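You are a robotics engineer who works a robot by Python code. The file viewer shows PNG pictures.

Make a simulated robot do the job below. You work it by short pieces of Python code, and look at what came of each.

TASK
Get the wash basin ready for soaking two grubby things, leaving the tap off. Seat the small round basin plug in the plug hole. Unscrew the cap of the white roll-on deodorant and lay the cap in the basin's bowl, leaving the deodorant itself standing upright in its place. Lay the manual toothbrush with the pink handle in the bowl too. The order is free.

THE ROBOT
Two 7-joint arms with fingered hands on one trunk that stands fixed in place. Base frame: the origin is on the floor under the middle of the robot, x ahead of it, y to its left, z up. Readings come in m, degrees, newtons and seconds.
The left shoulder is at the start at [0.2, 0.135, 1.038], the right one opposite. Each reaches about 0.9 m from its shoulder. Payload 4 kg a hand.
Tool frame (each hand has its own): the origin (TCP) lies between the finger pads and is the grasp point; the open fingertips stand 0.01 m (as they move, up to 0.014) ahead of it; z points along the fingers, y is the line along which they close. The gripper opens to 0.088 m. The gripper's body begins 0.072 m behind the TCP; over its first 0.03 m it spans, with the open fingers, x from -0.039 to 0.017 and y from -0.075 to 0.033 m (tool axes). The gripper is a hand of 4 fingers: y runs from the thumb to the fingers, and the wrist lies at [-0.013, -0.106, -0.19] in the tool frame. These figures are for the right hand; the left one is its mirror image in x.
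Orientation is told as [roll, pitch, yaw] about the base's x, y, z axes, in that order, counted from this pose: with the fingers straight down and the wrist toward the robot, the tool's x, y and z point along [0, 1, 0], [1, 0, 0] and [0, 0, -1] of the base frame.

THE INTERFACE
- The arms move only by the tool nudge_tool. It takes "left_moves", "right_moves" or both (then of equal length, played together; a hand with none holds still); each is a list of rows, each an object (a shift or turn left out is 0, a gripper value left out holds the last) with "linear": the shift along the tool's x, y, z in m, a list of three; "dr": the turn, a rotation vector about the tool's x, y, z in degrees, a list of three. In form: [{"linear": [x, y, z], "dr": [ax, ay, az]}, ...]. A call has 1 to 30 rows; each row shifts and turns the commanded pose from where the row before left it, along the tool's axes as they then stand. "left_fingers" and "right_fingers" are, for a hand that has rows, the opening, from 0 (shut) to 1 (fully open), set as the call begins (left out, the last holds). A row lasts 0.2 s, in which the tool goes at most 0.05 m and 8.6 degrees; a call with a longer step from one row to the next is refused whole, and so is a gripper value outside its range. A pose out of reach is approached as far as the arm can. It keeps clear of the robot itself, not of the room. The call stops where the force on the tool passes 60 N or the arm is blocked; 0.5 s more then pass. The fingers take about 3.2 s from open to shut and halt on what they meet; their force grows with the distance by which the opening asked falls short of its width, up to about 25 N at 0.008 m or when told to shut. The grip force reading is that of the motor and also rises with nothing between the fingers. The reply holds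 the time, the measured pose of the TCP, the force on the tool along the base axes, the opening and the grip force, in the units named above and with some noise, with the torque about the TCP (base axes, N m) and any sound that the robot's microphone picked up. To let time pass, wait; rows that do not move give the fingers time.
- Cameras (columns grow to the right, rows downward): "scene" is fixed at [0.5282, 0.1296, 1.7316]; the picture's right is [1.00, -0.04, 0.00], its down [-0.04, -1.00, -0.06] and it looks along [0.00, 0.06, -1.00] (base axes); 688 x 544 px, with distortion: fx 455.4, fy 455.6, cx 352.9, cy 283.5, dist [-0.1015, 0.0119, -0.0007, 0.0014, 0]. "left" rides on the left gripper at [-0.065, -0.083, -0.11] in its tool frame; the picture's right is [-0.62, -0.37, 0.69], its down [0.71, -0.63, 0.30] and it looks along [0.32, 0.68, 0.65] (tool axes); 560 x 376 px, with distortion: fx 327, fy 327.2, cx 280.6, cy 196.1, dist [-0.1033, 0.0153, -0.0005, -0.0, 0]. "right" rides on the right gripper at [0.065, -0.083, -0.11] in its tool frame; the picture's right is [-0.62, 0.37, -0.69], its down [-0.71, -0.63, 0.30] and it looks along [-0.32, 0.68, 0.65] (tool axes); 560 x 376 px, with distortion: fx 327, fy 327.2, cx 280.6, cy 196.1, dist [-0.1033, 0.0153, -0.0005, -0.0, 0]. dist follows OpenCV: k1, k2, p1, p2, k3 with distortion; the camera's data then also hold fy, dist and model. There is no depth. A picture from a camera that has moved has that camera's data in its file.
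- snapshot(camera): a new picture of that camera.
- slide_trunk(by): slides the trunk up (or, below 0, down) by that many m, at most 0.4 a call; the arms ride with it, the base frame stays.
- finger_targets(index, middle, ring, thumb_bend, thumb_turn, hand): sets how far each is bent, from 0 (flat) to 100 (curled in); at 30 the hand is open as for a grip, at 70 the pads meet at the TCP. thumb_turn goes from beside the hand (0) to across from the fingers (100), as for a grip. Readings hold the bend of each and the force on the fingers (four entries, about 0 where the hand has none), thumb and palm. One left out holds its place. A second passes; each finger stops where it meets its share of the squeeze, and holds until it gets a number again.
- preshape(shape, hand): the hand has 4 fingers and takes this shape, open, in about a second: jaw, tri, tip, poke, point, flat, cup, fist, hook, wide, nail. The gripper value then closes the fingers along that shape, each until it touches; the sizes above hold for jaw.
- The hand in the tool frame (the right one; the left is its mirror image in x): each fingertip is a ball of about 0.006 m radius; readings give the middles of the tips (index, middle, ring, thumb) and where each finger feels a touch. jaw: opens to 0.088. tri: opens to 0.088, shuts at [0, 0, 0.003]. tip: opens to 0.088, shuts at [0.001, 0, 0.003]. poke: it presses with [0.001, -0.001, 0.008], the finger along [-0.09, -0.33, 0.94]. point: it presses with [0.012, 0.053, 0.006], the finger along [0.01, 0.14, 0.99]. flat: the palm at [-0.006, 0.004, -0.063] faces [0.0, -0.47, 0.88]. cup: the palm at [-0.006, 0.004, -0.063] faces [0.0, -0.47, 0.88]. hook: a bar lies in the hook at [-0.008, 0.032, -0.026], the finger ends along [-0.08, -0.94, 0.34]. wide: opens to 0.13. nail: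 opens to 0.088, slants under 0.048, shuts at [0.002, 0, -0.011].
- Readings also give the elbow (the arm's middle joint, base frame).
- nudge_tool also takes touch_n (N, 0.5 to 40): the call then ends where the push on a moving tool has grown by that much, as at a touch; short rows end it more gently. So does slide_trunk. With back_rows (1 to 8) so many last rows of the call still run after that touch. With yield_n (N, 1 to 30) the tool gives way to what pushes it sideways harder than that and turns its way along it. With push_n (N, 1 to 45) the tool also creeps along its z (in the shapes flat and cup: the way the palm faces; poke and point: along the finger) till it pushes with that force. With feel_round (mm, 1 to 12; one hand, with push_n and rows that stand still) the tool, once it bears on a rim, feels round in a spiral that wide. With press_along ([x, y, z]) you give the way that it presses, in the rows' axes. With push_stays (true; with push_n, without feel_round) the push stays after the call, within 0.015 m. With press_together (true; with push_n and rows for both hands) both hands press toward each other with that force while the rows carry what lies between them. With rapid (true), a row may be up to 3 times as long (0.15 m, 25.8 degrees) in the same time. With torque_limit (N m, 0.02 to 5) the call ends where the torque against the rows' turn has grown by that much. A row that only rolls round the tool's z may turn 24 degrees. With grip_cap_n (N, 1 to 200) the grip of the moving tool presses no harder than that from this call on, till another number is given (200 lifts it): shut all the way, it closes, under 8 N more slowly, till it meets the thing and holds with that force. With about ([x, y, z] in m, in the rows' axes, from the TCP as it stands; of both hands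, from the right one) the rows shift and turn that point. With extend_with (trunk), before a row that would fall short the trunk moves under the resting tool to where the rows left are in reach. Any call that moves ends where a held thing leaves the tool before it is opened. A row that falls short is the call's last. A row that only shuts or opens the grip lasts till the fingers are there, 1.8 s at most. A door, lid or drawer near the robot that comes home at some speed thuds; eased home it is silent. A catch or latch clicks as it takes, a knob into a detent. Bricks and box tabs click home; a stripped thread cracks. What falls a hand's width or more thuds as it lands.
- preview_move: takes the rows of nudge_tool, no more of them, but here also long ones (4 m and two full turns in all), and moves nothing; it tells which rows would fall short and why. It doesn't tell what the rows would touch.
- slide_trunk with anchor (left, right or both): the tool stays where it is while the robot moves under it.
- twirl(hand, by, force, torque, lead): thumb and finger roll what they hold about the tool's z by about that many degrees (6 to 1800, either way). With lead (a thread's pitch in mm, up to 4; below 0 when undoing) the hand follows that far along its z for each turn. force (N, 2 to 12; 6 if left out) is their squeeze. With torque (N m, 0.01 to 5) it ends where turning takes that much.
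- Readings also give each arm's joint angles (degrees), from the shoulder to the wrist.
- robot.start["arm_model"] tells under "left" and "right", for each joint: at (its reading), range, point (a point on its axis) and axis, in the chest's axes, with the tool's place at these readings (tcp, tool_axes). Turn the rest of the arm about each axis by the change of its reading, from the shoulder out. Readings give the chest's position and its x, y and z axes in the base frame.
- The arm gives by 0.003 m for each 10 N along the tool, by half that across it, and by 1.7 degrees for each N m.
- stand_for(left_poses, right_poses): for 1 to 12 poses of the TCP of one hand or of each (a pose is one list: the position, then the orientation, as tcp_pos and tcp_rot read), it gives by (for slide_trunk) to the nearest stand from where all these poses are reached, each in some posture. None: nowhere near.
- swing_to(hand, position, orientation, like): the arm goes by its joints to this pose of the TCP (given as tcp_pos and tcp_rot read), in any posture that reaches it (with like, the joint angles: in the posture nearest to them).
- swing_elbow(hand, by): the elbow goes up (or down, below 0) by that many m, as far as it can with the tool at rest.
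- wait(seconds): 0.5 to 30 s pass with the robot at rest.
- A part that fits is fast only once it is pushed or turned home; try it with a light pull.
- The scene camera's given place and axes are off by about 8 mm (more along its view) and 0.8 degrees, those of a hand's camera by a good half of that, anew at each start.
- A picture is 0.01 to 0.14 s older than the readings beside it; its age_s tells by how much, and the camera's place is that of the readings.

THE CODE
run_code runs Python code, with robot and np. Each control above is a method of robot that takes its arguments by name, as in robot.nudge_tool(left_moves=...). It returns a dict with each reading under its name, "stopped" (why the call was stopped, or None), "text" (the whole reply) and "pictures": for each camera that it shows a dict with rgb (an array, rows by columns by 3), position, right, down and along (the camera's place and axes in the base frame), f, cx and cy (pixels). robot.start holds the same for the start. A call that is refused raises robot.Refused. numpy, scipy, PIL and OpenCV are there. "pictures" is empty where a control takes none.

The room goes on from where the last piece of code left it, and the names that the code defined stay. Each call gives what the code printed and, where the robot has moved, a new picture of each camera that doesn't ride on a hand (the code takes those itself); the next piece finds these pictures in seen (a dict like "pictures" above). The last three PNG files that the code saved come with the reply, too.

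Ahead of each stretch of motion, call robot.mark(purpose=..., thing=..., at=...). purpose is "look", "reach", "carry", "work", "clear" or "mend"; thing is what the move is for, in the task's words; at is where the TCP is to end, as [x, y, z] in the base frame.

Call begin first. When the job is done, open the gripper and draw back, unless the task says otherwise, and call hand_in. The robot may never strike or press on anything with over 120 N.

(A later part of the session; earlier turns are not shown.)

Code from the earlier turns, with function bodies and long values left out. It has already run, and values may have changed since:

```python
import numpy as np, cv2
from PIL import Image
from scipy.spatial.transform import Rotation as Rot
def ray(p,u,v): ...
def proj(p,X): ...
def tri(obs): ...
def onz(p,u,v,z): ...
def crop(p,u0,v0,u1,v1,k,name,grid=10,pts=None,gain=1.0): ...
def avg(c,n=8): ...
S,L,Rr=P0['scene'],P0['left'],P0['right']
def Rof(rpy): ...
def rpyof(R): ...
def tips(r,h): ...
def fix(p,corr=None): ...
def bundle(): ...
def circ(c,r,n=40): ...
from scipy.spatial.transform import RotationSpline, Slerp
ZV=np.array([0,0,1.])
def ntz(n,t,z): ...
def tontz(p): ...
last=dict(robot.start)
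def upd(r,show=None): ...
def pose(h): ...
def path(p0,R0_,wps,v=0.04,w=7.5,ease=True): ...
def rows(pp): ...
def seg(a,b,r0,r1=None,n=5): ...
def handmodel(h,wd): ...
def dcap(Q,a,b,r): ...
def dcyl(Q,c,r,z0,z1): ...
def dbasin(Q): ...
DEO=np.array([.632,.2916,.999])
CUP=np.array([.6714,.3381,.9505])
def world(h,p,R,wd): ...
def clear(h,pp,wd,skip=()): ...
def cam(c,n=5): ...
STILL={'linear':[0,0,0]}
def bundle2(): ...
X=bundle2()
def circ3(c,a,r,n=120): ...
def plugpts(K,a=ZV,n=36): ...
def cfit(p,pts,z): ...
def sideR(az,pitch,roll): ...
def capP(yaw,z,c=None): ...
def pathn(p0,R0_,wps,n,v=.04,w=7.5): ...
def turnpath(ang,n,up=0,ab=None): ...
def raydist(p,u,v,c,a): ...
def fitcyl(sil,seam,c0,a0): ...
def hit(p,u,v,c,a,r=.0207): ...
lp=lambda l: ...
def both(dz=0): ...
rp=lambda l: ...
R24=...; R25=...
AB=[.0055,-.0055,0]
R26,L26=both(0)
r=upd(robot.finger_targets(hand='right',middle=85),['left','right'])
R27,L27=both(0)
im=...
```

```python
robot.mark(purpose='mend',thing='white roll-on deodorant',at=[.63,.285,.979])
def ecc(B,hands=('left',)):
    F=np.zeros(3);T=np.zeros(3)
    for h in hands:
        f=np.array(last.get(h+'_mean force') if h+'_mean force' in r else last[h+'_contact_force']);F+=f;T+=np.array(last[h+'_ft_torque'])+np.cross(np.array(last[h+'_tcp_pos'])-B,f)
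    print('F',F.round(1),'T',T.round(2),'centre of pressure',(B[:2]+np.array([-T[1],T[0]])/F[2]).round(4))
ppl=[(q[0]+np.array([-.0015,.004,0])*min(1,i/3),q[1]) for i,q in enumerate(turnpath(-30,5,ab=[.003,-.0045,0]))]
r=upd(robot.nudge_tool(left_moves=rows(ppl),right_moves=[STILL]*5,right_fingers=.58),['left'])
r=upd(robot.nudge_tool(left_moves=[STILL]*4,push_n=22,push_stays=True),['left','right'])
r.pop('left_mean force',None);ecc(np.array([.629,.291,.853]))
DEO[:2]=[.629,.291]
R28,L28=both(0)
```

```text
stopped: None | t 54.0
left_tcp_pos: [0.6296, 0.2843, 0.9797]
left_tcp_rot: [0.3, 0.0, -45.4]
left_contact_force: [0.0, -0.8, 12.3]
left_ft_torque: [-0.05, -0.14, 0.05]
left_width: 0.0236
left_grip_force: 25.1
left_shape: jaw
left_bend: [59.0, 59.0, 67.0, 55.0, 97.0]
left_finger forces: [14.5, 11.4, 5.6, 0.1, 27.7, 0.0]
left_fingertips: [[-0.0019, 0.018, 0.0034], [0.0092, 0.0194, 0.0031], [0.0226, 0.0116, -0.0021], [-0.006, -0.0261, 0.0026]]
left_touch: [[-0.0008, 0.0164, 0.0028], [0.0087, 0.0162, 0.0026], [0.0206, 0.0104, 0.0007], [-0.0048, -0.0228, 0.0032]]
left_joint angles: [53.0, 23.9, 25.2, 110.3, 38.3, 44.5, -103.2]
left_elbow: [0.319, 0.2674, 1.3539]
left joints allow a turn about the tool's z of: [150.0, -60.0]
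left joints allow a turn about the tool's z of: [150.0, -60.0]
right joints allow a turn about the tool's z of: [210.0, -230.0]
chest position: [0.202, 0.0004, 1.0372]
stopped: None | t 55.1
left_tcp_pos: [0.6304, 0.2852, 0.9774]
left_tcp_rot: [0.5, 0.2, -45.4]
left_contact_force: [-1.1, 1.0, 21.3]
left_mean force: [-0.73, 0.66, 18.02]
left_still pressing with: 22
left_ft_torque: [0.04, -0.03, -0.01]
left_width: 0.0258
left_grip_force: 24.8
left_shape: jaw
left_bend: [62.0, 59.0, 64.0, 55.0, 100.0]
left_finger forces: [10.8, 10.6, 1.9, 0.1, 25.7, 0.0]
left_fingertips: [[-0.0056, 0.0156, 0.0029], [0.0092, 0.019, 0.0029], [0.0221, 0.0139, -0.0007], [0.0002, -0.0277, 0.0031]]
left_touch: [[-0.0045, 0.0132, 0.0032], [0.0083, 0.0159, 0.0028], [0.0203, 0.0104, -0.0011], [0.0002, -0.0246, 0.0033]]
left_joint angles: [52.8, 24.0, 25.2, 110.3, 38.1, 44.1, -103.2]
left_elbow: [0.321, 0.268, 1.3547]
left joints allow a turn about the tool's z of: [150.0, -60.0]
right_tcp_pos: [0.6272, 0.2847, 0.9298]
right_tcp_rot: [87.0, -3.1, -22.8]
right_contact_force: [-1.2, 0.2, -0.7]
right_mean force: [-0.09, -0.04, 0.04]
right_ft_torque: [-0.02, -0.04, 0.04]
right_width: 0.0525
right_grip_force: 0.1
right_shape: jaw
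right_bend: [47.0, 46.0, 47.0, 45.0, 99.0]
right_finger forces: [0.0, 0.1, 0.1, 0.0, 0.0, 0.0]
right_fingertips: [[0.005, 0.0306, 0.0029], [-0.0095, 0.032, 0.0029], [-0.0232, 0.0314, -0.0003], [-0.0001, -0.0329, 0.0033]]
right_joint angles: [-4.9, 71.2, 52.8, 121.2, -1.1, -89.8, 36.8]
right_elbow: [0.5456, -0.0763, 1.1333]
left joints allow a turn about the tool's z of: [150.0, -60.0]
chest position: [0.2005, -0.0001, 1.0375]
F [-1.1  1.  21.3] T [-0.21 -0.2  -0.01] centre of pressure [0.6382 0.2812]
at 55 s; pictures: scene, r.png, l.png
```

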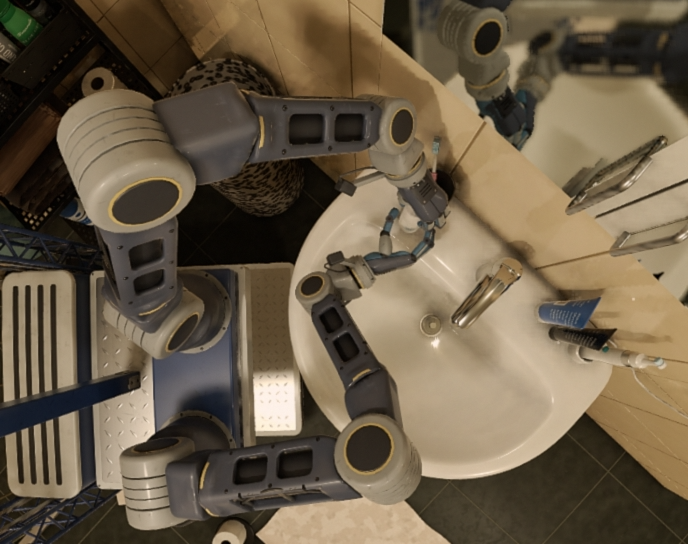

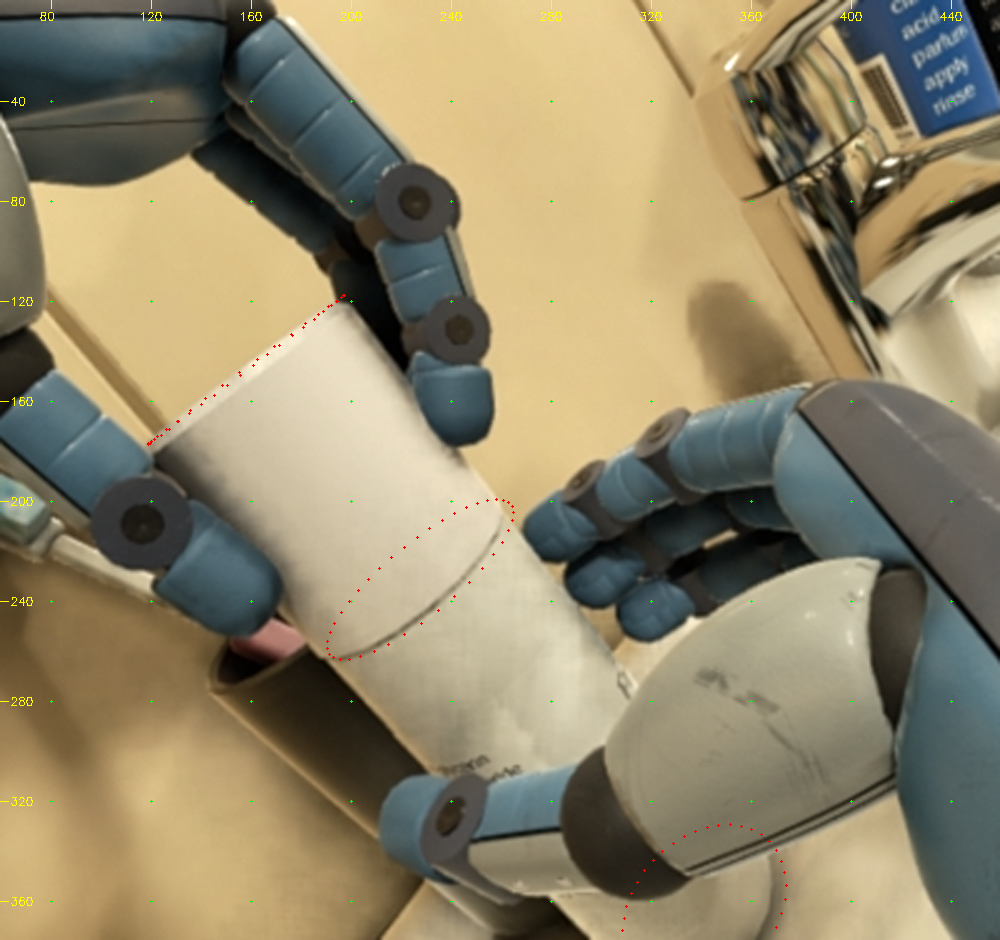

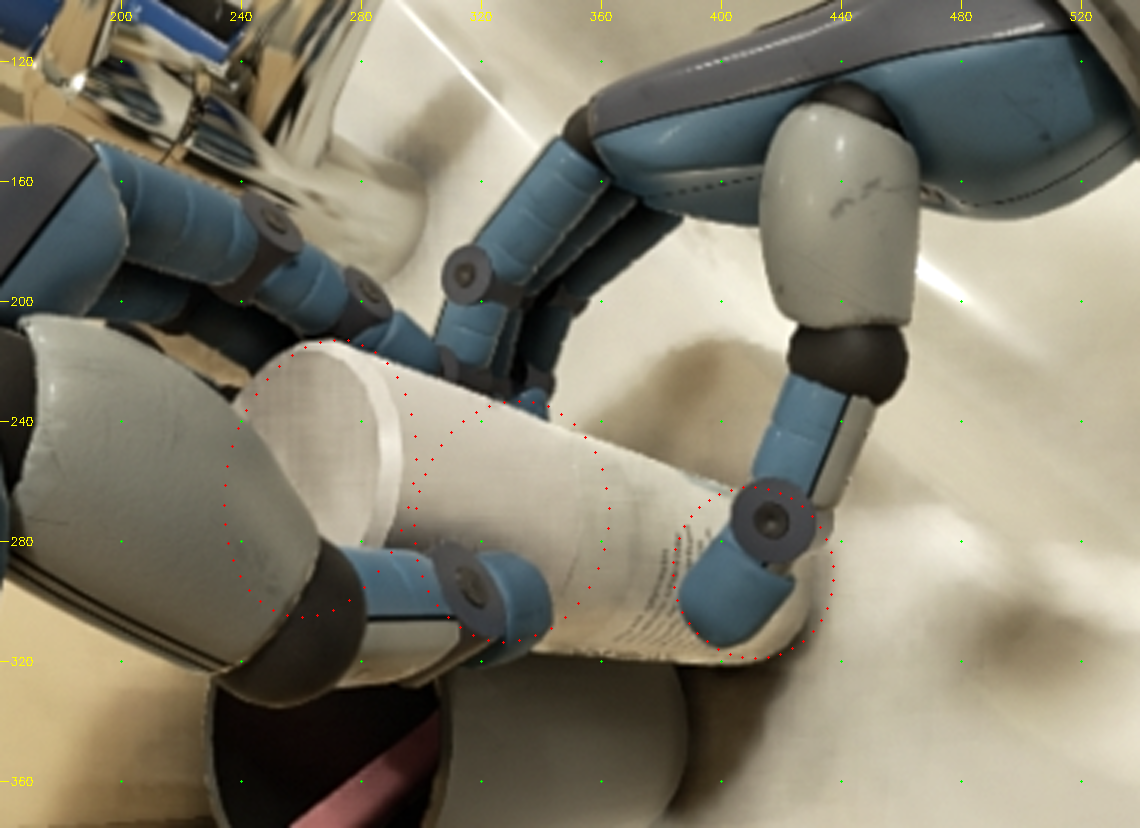

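```python
robot.mark(purpose='work',thing='cap of the deodorant',at=pose('left')[0].tolist())
r=upd(robot.nudge_tool(right_moves=[{'linear':[0,-.001,.004]}]+[STILL]*9,right_fingers=0),['right'])
print(last['left_contact_force'],last['left_ft_torque'])
R28b=cam('right',3)
if last['right_finger forces'][4]>20:
    AB=[.0045,-.005,0]
    r=upd(robot.nudge_tool(left_moves=[{'dr':[0,0,-6]}]*5,about=AB,push_n=22,push_stays=True),['left','right'])
    ecc(np.array([.63,.2915,.853]),('left','right'))
    R29,L29=both(0)
    im=np.hstack([cv2.resize(np.clip(q['rgb'][190:376,185:385]*1.3,0,255).astype(np.uint8),None,fx=3.4,fy=3.4,interpolation=cv2.INTER_CUBIC) for q in (R28b,R29)]);Image.fromarray(im).save('s.png')
```

```text
stopped: None | t 57.2
right_tcp_pos: [0.6279, 0.2895, 0.9287]
right_tcp_rot: [87.0, -3.1, -22.8]
right_contact_force: [1.9, -1.8, 0.0]
right_mean force: [1.51, -0.97, 0.27]
right_ft_torque: [0.0, -0.02, -0.05]
right_width: 0.0321
right_grip_force: 24.6
right_shape: jaw
right_bend: [52.0, 53.0, 54.0, 55.0, 100.0]
right_finger forces: [13.1, 8.3, 3.9, 0.0, 23.7, 0.0]
right_fingertips: [[0.0046, 0.0249, 0.0027], [-0.0093, 0.0246, 0.0037], [-0.0222, 0.0238, 0.0004], [-0.0006, -0.0239, 0.0021]]
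right_touch: [[0.006, 0.0226, 0.0036], [-0.0092, 0.0216, 0.0041], [-0.0231, 0.0203, 0.0008], [0.0003, -0.0195, 0.0033]]
right_joint angles: [-5.5, 71.5, 52.8, 120.4, -0.9, -89.7, 36.6]
right_elbow: [0.5455, -0.074, 1.1309]
right joints allow a turn about the tool's z of: [200.0, -230.0]
right joints allow a turn about the tool's z of: [200.0, -230.0]
chest position: [0.2005, -0.0002, 1.0374]
[-1.4, 1.7, 21.5] [0.04, -0.05, 0.0]
stopped: None | t 58.7
left_tcp_pos: [0.6327, 0.2824, 0.9763]
left_tcp_rot: [0.5, 0.0, -16.8]
left_contact_force: [-2.9, -5.3, 18.8]
left_still pressing with: 22
left_ft_torque: [-0.07, -0.16, -0.45]
left_width: 0.0261
left_grip_force: 24.7
left_shape: jaw
left_bend: [66.0, 58.0, 60.0, 60.0, 100.0]
left_finger forces: [14.7, 12.9, 4.4, 0.1, 28.9, 0.1]
left_fingertips: [[-0.007, 0.0122, 0.0021], [0.0072, 0.02, 0.0029], [0.0241, 0.0171, 0.0004], [0.0122, -0.0278, 0.001]]
left_touch: [[-0.0043, 0.01, 0.0029], [0.0076, 0.017, 0.0022], [0.0214, 0.0135, 0.0], [0.0108, -0.0249, 0.0008]]
left_joint angles: [49.7, 17.5, 23.5, 120.1, 49.8, 24.3, -88.5]
left_elbow: [0.3016, 0.2354, 1.3701]
left joints allow a turn about the tool's z of: [180.0, -30.0]
right_tcp_pos: [0.6267, 0.2904, 0.9293]
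right_tcp_rot: [87.0, -3.2, -22.1]
right_contact_force: [3.9, 1.4, -0.1]
right_ft_torque: [-0.02, -0.04, 0.36]
right_width: 0.0315
right_grip_force: 24.9
right_shape: jaw
right_bend: [51.0, 51.0, 53.0, 55.0, 100.0]
right_finger forces: [13.2, 7.9, 4.5, 0.0, 25.0, 0.1]
right_fingertips: [[0.0056, 0.0258, 0.004], [-0.0087, 0.0259, 0.0039], [-0.0233, 0.0253, -0.0001], [-0.0004, -0.0212, 0.0016]]
right_touch: [[0.0059, 0.0228, 0.0035], [-0.0091, 0.0229, 0.005], [-0.0224, 0.0212, 0.0016], [0.0003, -0.0173, 0.0032]]
right_joint angles: [-5.3, 71.4, 52.7, 120.3, -1.6, -88.9, 36.8]
right_elbow: [0.5488, -0.0733, 1.1333]
left joints allow a turn about the tool's z of: [180.0, -30.0]
chest position: [0.2006, -0.0004, 1.0374]
F [ 1.  -3.9 18.7] T [ 0.29 -0.31 -0.13] centre of pressure [0.6466 0.3068]
at 59 s; pictures: scene, r.png, l.png, s.png
```

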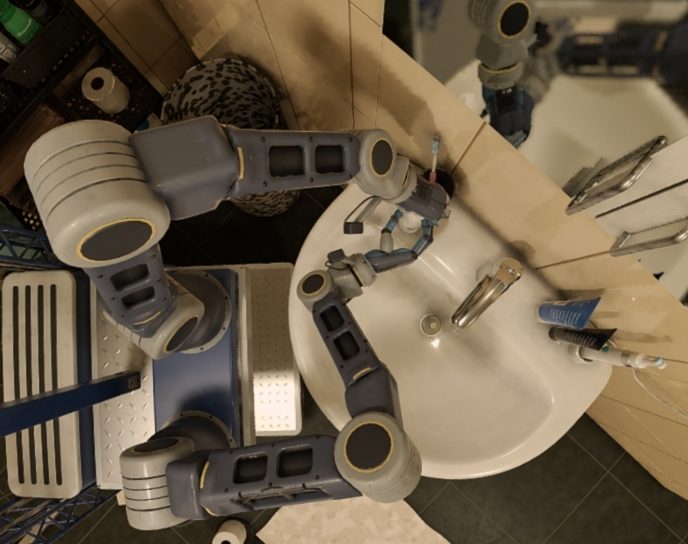

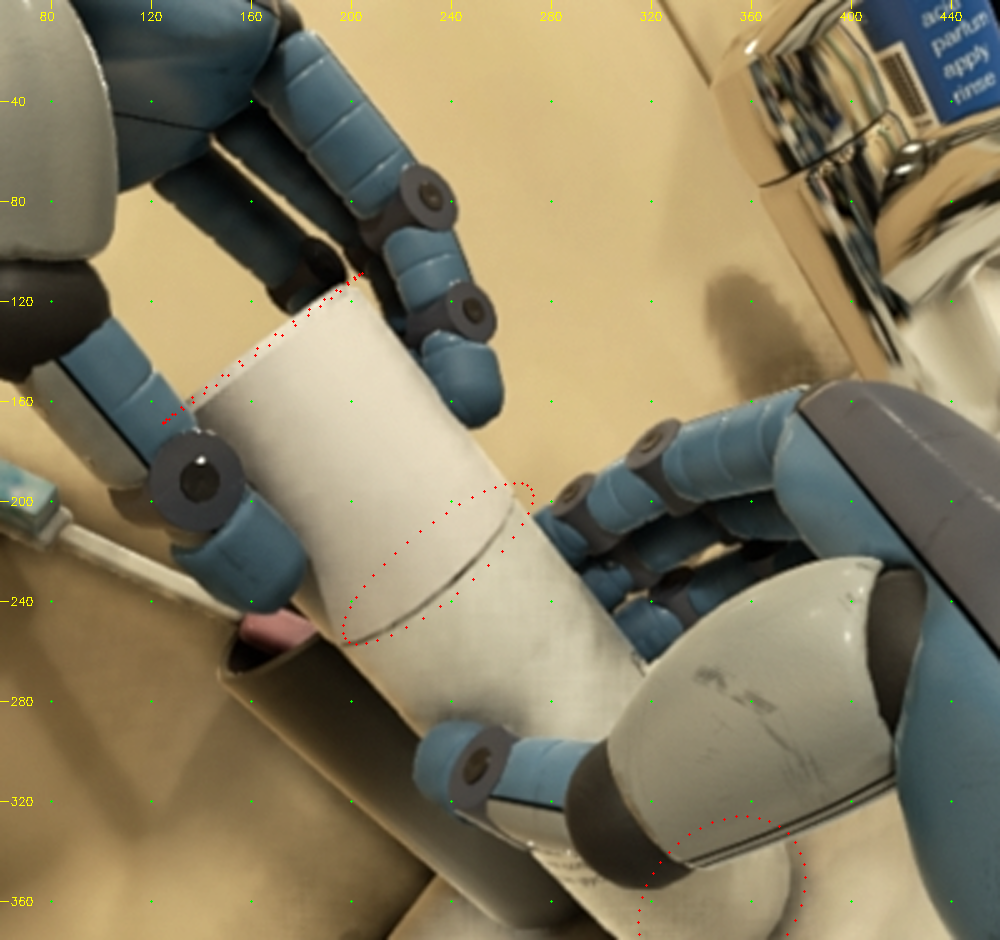

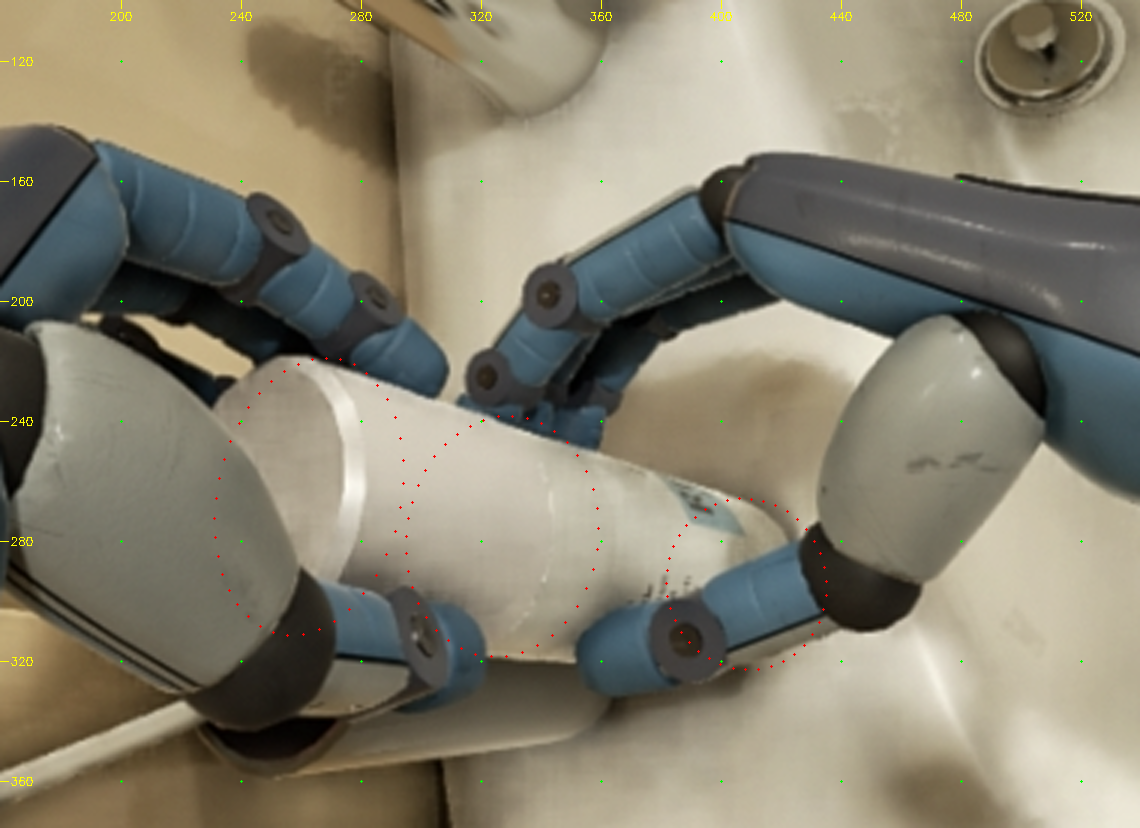

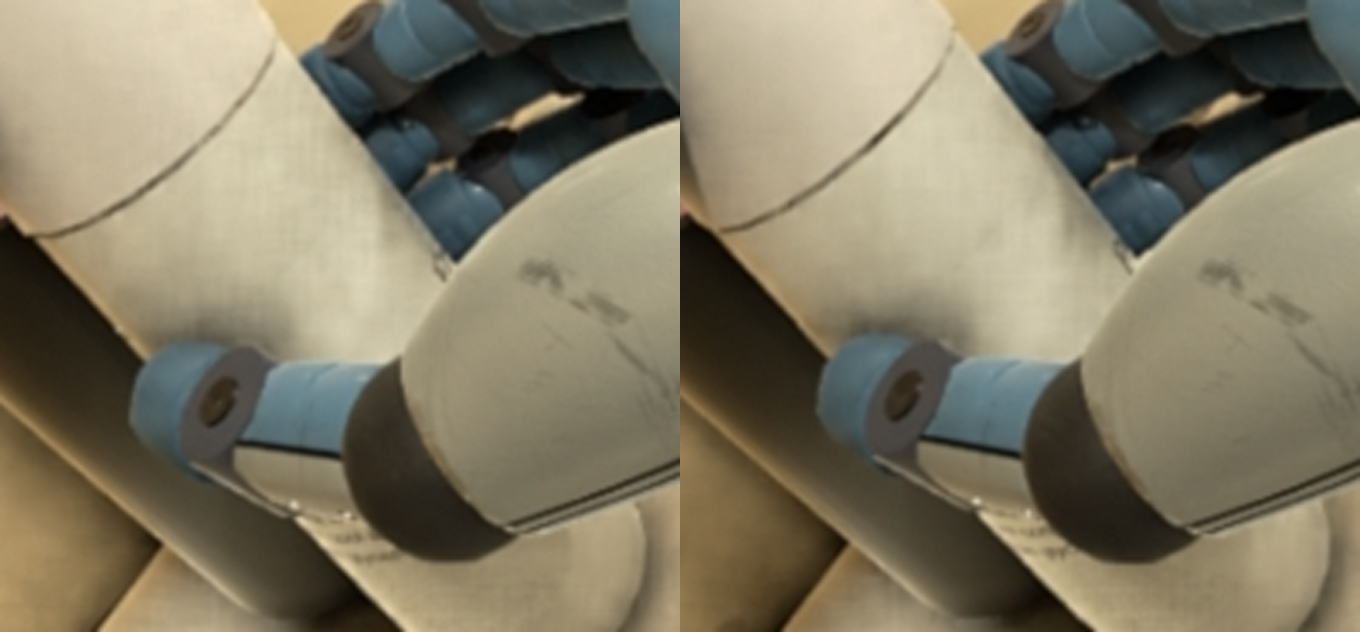

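```python
AB=[.009,-.005,0]
r=upd(robot.nudge_tool(left_moves=[{'dr':[0,0,-4.7],'linear':[-.0004,-.0002,0]}]*3,about=AB,push_n=22,push_stays=True),['left','right'])
ecc(np.array([.631,.292,.853]),('left','right'))
R30,L30=both(0)
im=np.hstack([cv2.resize(np.clip(q['rgb'][190:376,185:385]*1.3,0,255).astype(np.uint8),None,fx=3.4,fy=3.4,interpolation=cv2.INTER_CUBIC) for q in (R29,R30)]);Image.fromarray(im).save('s.png')
```

```text
stopped: None | t 59.7
left_tcp_pos: [0.6354, 0.2854, 0.9759]
left_tcp_rot: [0.6, -0.2, -2.5]
left_contact_force: [-0.2, -2.0, 17.2]
left_still pressing with: 22
left_ft_torque: [0.02, -0.22, -0.33]
left_width: 0.0254
left_grip_force: 24.8
left_shape: jaw
left_bend: [68.0, 58.0, 59.0, 60.0, 100.0]
left_finger forces: [13.9, 12.3, 5.2, 0.0, 28.1, 0.1]
left_fingertips: [[-0.0058, 0.0105, 0.0023], [0.0072, 0.02, 0.0029], [0.0238, 0.0197, -0.0003], [0.0157, -0.0284, 0.0005]]
left_touch: [[-0.0043, 0.0103, 0.0034], [0.0081, 0.0176, 0.0034], [0.0219, 0.015, -0.0006], [0.0141, -0.0253, 0.0]]
left_joint angles: [45.0, 15.2, 20.9, 123.4, 52.7, 14.1, -77.6]
left_elbow: [0.3014, 0.2157, 1.3788]
left joints allow a turn about the tool's z of: [200.0, -20.0]
right_tcp_pos: [0.6266, 0.2885, 0.9301]
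right_tcp_rot: [86.9, -3.2, -22.2]
right_contact_force: [1.3, -1.5, 0.0]
right_ft_torque: [-0.03, -0.07, 0.26]
right_width: 0.0313
right_grip_force: 25.5
right_shape: jaw
right_bend: [52.0, 53.0, 56.0, 55.0, 100.0]
right_finger forces: [11.1, 6.6, 2.8, 0.0, 22.4, 0.0]
right_fingertips: [[0.0058, 0.0255, 0.004], [-0.0095, 0.0237, 0.0025], [-0.0228, 0.0226, -0.0003], [-0.0004, -0.0212, 0.0016]]
right_touch: [[0.0057, 0.0224, 0.0033], [-0.0091, 0.0208, 0.0039], [-0.0232, 0.0197, 0.0019], [0.0001, -0.0178, 0.0032]]
right_joint angles: [-5.2, 71.3, 52.7, 120.5, -1.5, -89.1, 36.8]
right_elbow: [0.5429, -0.0748, 1.1319]
left joints allow a turn about the tool's z of: [200.0, -20.0]
chest position: [0.2006, -0.0004, 1.0373]
F [ 1.1 -3.5 17.2] T [ 0.24 -0.29 -0.07] centre of pressure [0.6479 0.3058]
at 60 s; pictures: scene, r.png, l.png, s.png
```

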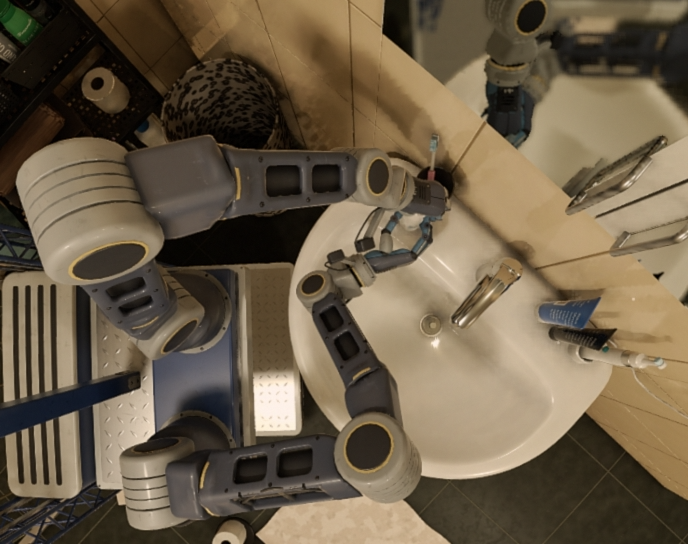

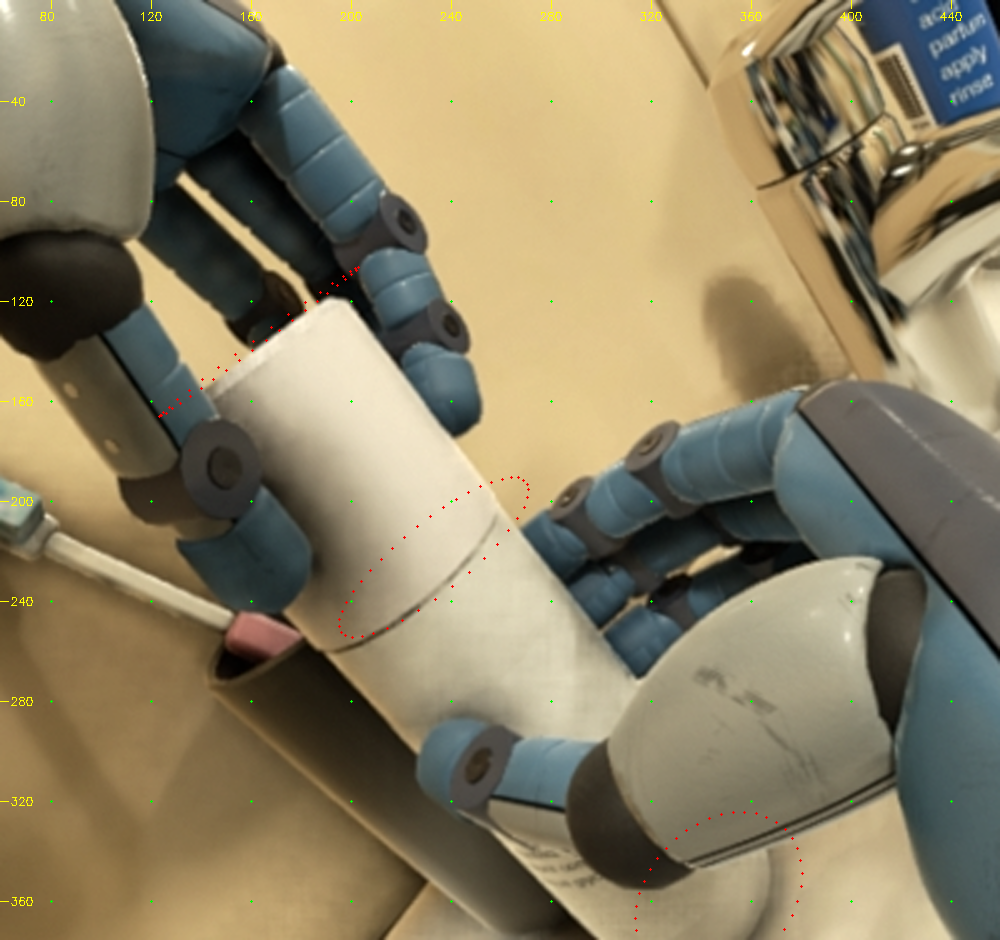

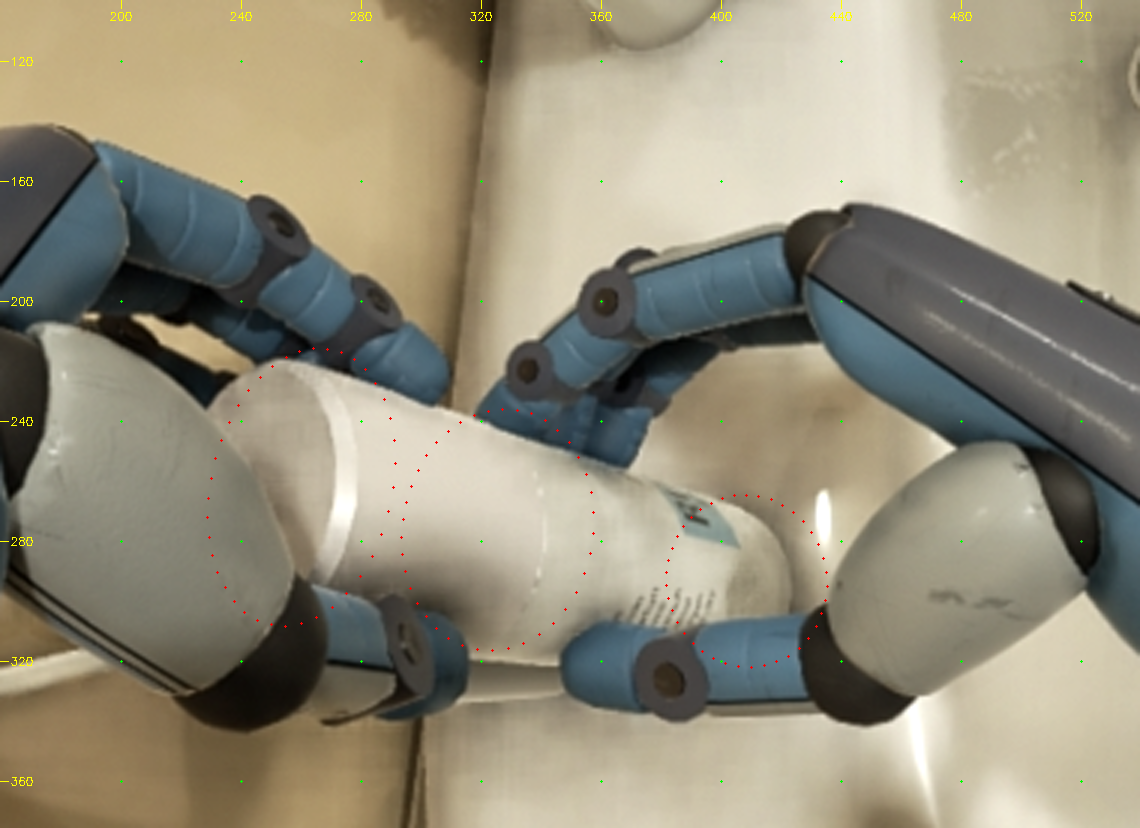

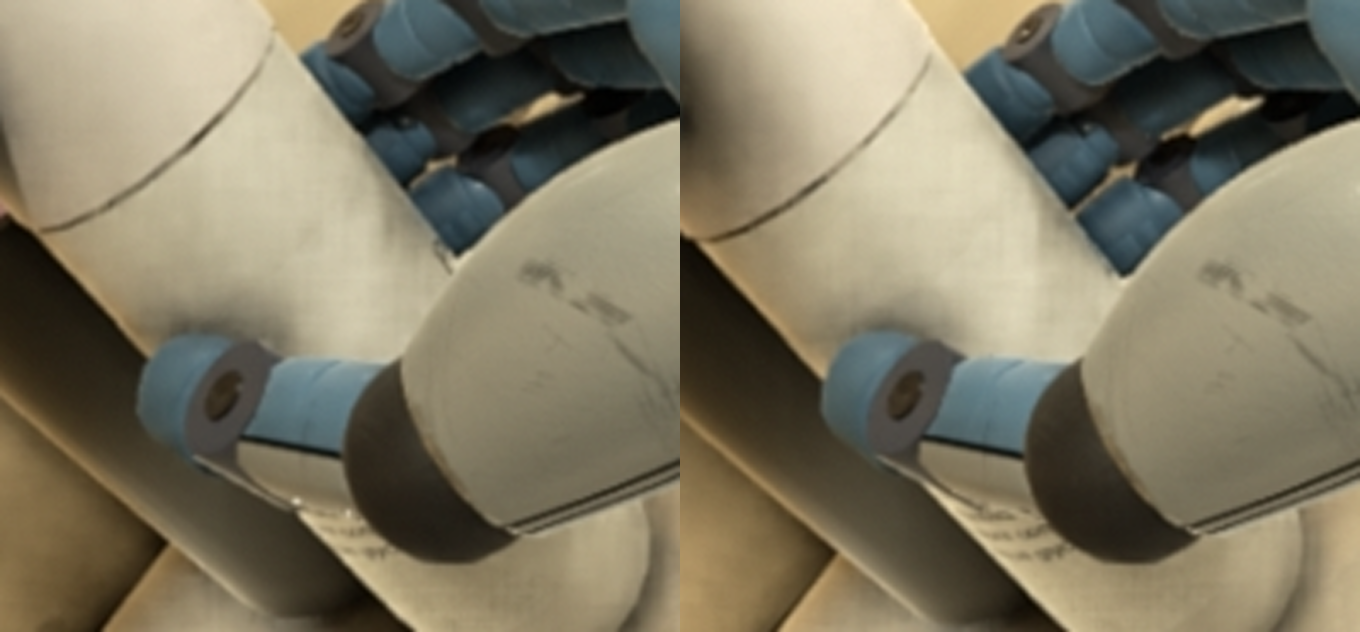

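```python
S30=cam('scene')
im=np.hstack([cv2.resize(np.clip(q['rgb'][125:245,385:470]*1.3,0,255).astype(np.uint8),None,fx=7,fy=7,interpolation=cv2.INTER_CUBIC) for q in (S,S30)]);Image.fromarray(im).save('s.png')
cp=np.vstack([circ(CUP,.034),circ([CUP[0],CUP[1],.852],.03),X['pink'],X['btip']])
crop(fix(R30),0,120,400,376,3,'r.png',grid=40,pts=cp,gain=1.4)
crop(fix(R24),0,120,400,376,3,'l.png',grid=40,pts=cp,gain=1.4)
```

```text
at 60 s; pictures: s.png, r.png, l.png
```

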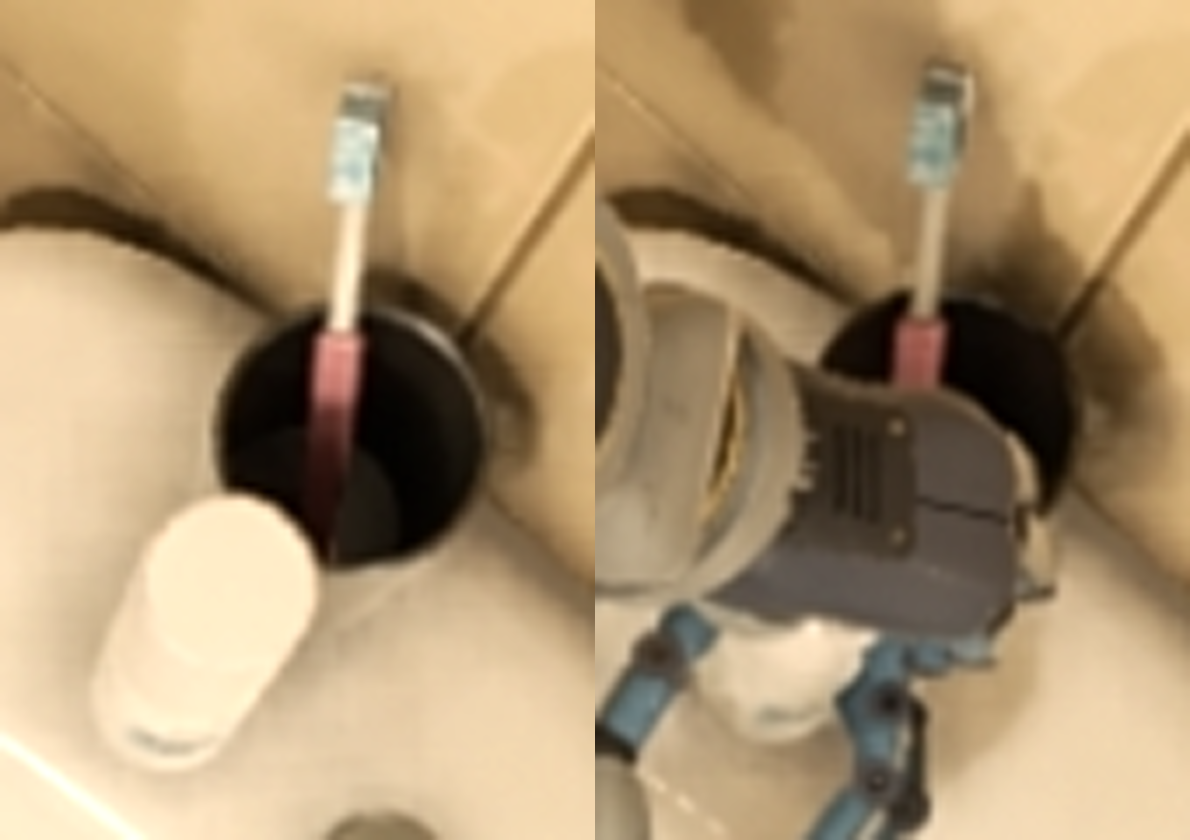

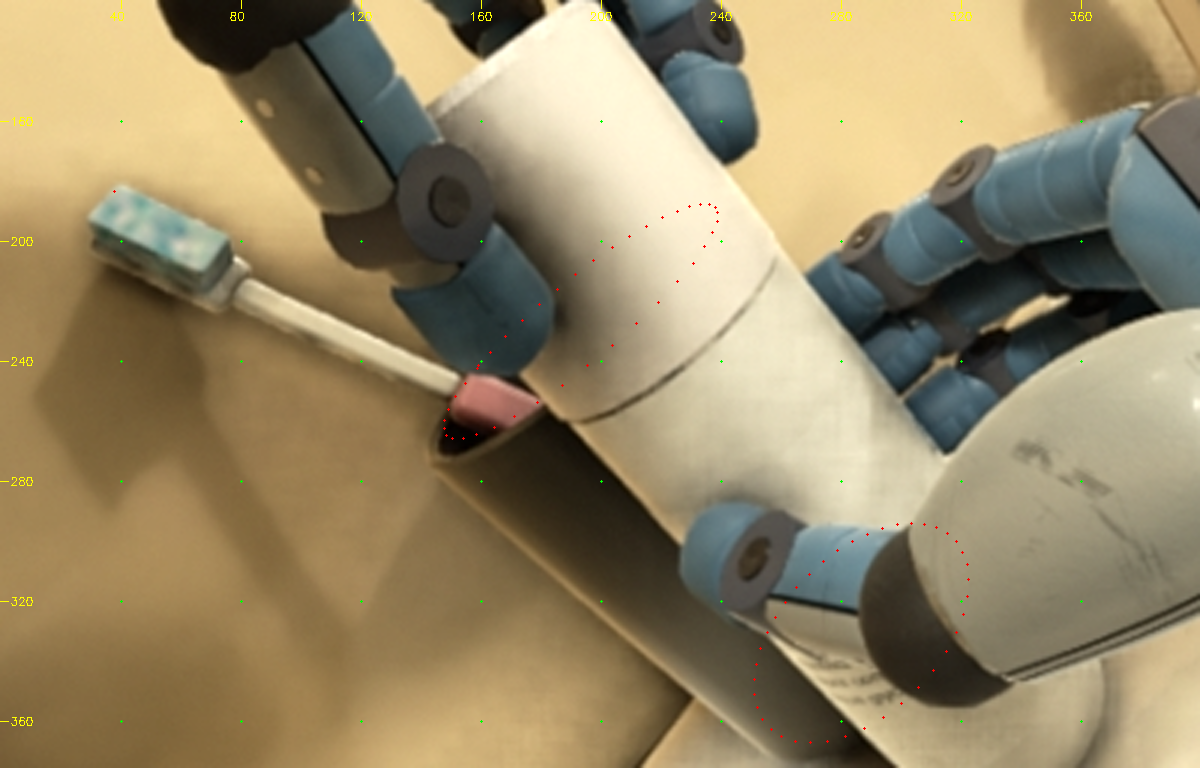

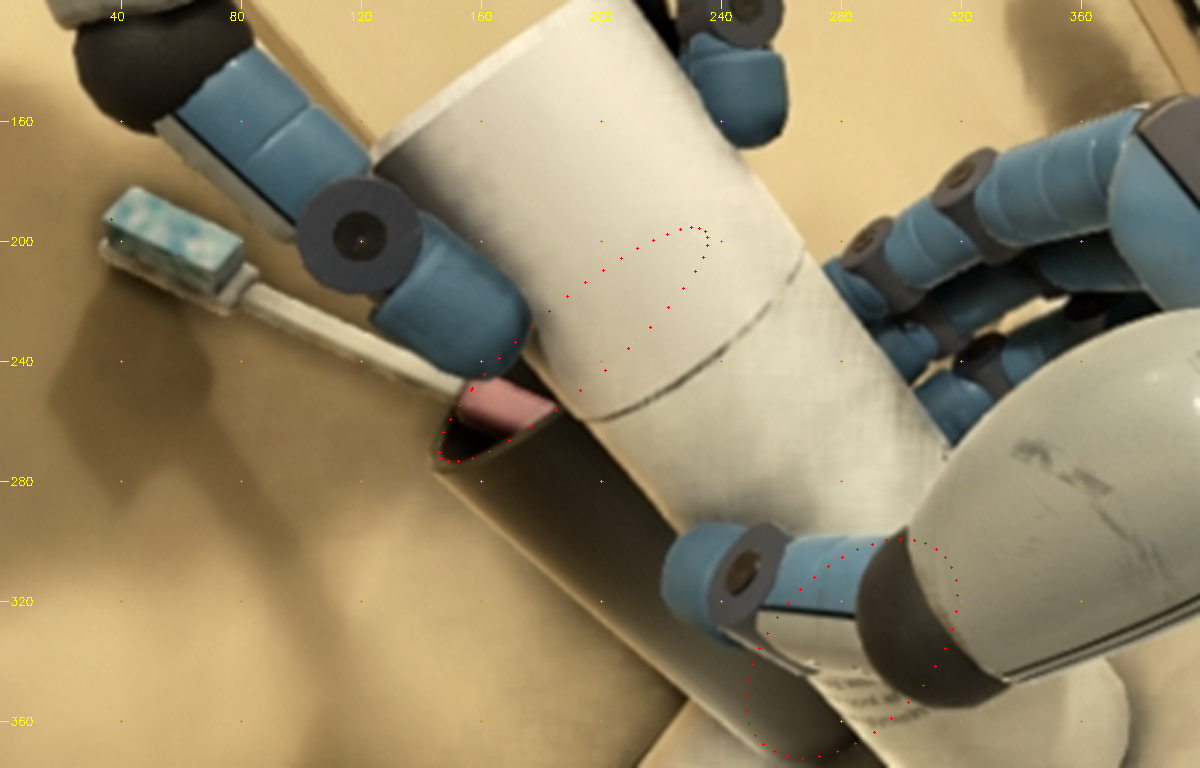

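```python
CUP[:2]+=[-.0015,.003]
pl,Rl=pose('left');pr,Rr_=pose('right')
c0=pl+Rl@np.array([.0105,-.005,0]);print(c0)
c1=np.array([.594,.260,1.006])
Rh3=sideR(70,0,0)
gh3=np.array([c1[0],c1[1],.959])-Rh3@np.array([0,-.002,-.036])
slr=Slerp([0,1],Rot.from_matrix([Rr_,Rh3]));sll=Slerp([0,1],Rot.from_matrix([Rl,Rof([0,0,-44])]))
N=10
ur=np.array([0,.08,.22,.37,.52,.65,.77,.87,.94,.98,1])
ut=np.array([0,0,.01,.06,.18,.36,.56,.74,.88,.96,1])
uz=np.array([0,.06,.14,.28,.45,.62,.77,.88,.95,.99,1])
ppl=[];ppr=[]
for a,b,z in zip(ur,ut,uz):
    R=sll(a).as_matrix();ab=np.array([.0105-.0065*min(1,a/.55),-.005,0]);c=c0+(c1-c0)*np.array([b,b,z])
    ppl.append((c-R@ab,R));ppr.append((pr+(gh3-pr)*b,slr(b).as_matrix()))
print([clear('right',[q],.056,skip=('deo',))['cup'][0] for q in ppr])
t=robot.preview_move(left_moves=rows(ppl),right_moves=rows(ppr))['text'];assert t.startswith('every'),t
robot.mark(purpose='mend',thing='white roll-on deodorant',at=ppl[-1][0].tolist())
r=upd(robot.nudge_tool(left_moves=rows(ppl),right_moves=rows(ppr),right_fingers=.62),['left','right'])
print(ppl[-1][0],ppr[-1][0])
DEO[:2]=c1[:2]
R31,L31=both(.03)
```

```text
[0.63086238 0.29610754 0.9759925 ]
[0.02, 0.02, 0.02, 0.019, 0.019, 0.019, 0.019, 0.019, 0.019, 0.019, 0.019]
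stopped: None | t 62.1
left_tcp_pos: [0.5938, 0.2544, 0.999]
left_tcp_rot: [-0.6, 0.4, -43.1]
left_contact_force: [0.1, -0.6, -1.3]
left_ft_torque: [-0.02, 0.01, 0.03]
left_width: 0.0259
left_grip_force: 25.2
left_shape: jaw
left_bend: [66.0, 56.0, 57.0, 60.0, 100.0]
left_finger forces: [10.4, 8.9, 6.5, 0.1, 22.7, 0.1]
left_fingertips: [[-0.0054, 0.0132, 0.002], [0.009, 0.0217, 0.0036], [0.0241, 0.0203, 0.0006], [0.0171, -0.0262, 0.0007]]
left_touch: [[-0.0021, 0.0113, 0.0015], [0.0101, 0.0174, 0.0029], [0.0218, 0.0174, 0.0005], [0.016, -0.0221, -0.0004]]
left_joint angles: [54.2, 15.1, 26.0, 118.7, 42.5, 44.6, -102.6]
left_elbow: [0.2856, 0.2325, 1.3779]
left joints allow a turn about the tool's z of: [160.0, -50.0]
right_tcp_pos: [0.6091, 0.2948, 0.9587]
right_tcp_rot: [90.2, 0.1, -20.7]
right_contact_force: [0.4, 0.0, -0.6]
right_ft_torque: [0.02, 0.04, 0.0]
right_width: 0.0542
right_grip_force: 0.2
right_shape: jaw
right_bend: [45.0, 45.0, 46.0, 47.0, 99.0]
right_finger forces: [0.0, 0.0, 0.0, 0.1, 0.0, 0.0]
right_fingertips: [[0.0056, 0.0329, 0.004], [-0.0095, 0.0333, 0.0032], [-0.0233, 0.0334, 0.0002], [-0.0003, -0.0338, 0.0021]]
right_joint angles: [-4.2, 69.3, 56.7, 123.9, 0.0, -89.5, 38.7]
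right_elbow: [0.5425, -0.0789, 1.1439]
right joints allow a turn about the tool's z of: [200.0, -240.0]
left joints allow a turn about the tool's z of: [160.0, -50.0]
right joints allow a turn about the tool's z of: [200.0, -240.0]
chest position: [0.201, 0.0, 1.0373]
[0.59481807 0.25364935 1.006     ] [0.60819211 0.29314489 0.959     ]
at 62 s; pictures: scene, r.png, l.png
```

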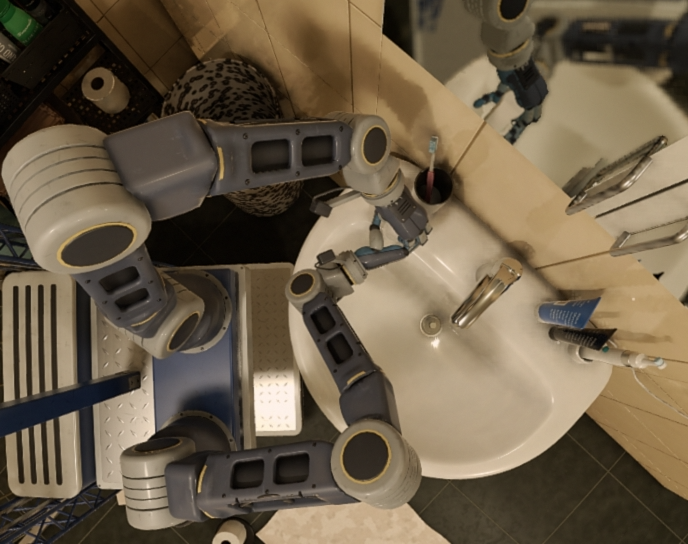

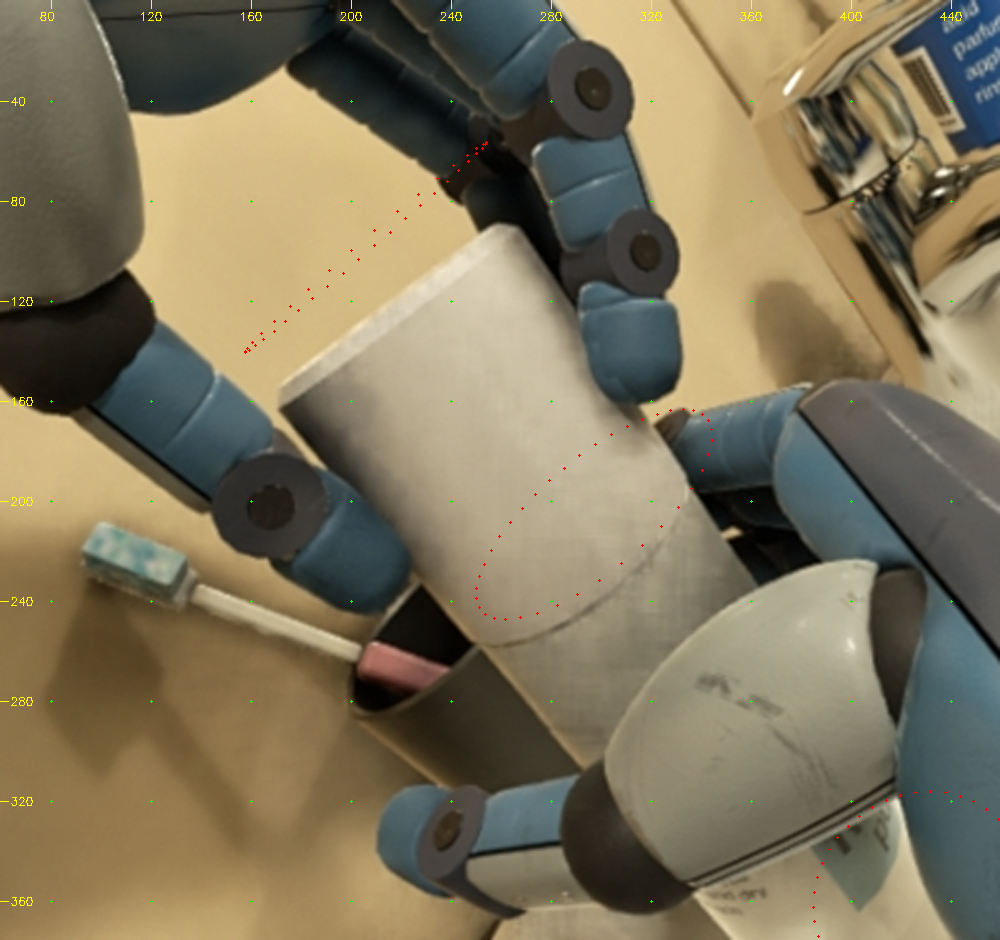

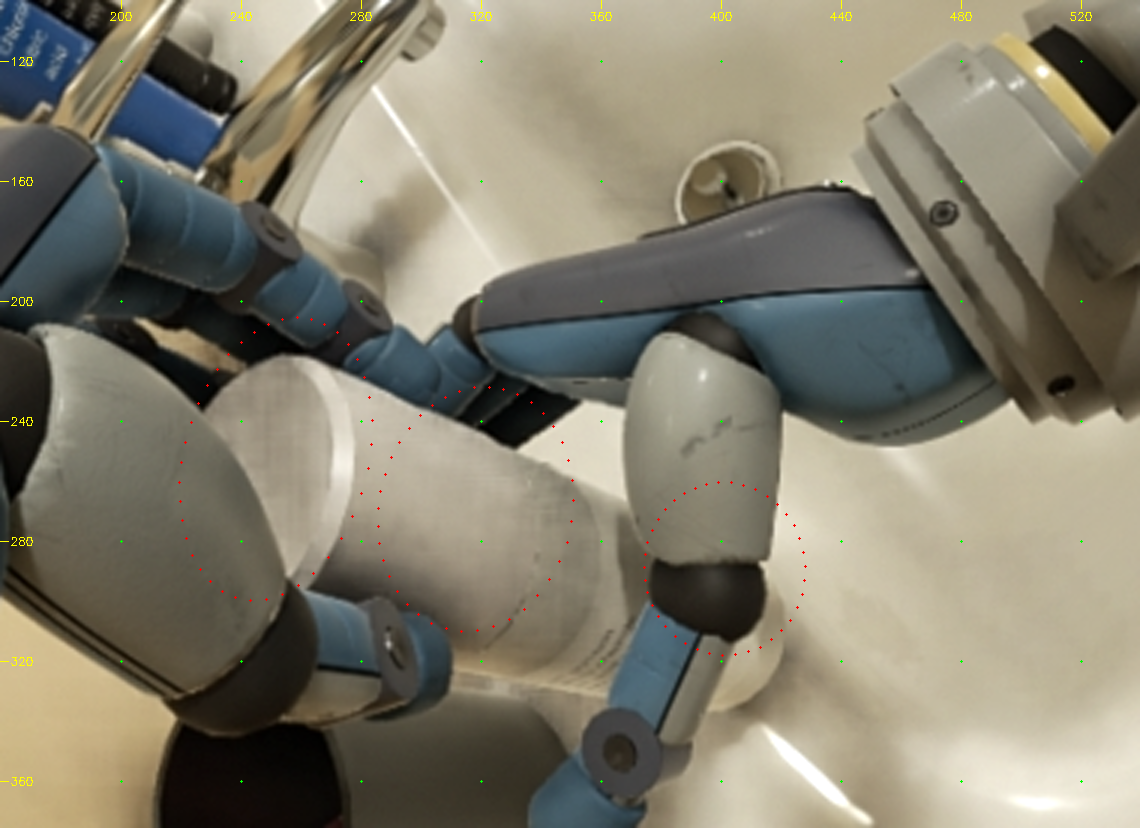

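```python
pl,Rl=pose('left');pr,Rr_=pose('right')
dv=Rr_@np.array([0,-.006,-.016])
ppl=[(pl+dv*u+ZV*.006*min(1,u*2),Rl) for u in (0,.25,.5,.65,.8,.9,1)]
r=upd(robot.nudge_tool(left_moves=rows(ppl),touch_n=2.5),['left','right'])
pl,Rl=pose('left');pr,Rr_=pose('right')
print('cap in right frame',Rr_.T@(pl+Rl@np.array([.012,-.003,.003])-pr))
R32,L32=both(.03)
```

```text
stopped: None | t 63.9
left_tcp_pos: [0.5834, 0.2409, 1.0038]
left_tcp_rot: [-0.6, 0.4, -43.1]
left_contact_force: [0.6, 1.5, -0.8]
left_ft_torque: [-0.01, 0.01, 0.02]
left_width: 0.0263
left_grip_force: 25.3
left_shape: jaw
left_bend: [66.0, 56.0, 57.0, 60.0, 100.0]
left_finger forces: [11.2, 9.3, 5.5, 0.0, 22.7, 0.0]
left_fingertips: [[-0.0048, 0.0118, 0.0023], [0.0081, 0.0202, 0.0028], [0.0241, 0.0203, 0.0006], [0.0168, -0.0275, 0.0001]]
left_touch: [[-0.0018, 0.0113, 0.0016], [0.0087, 0.0187, 0.0031], [0.0219, 0.0163, 0.001], [0.0165, -0.0236, 0.0001]]
left_joint angles: [54.4, 12.3, 26.6, 121.4, 44.1, 44.6, -103.1]
left_elbow: [0.2801, 0.2142, 1.3807]
left joints allow a turn about the tool's z of: [170.0, -50.0]
right_tcp_pos: [0.609, 0.295, 0.9588]
right_tcp_rot: [90.2, 0.1, -20.7]
right_contact_force: [0.0, -0.6, 0.1]
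right_ft_torque: [0.02, 0.0, 0.06]
right_width: 0.0542
right_grip_force: 0.1
right_shape: jaw
right_bend: [45.0, 45.0, 46.0, 47.0, 99.0]
right_finger forces: [0.1, 0.0, 0.0, 0.0, 0.5, 0.0]
right_fingertips: [[0.0056, 0.0329, 0.004], [-0.0095, 0.0333, 0.0032], [-0.0233, 0.0334, 0.0002], [-0.0003, -0.0338, 0.0021]]
right_touch: [-, -, -, [0.0073, -0.0198, -0.055]]
right_joint angles: [-4.3, 69.3, 56.7, 123.8, 0.1, -89.6, 38.7]
right_elbow: [0.5425, -0.0789, 1.1439]
left joints allow a turn about the tool's z of: [170.0, -50.0]
chest position: [0.2009, 0.0, 1.0373]
cap in right frame [ 0.04205546 -0.00313062 -0.04729357]
at 64 s; pictures: scene, r.png, l.png
```

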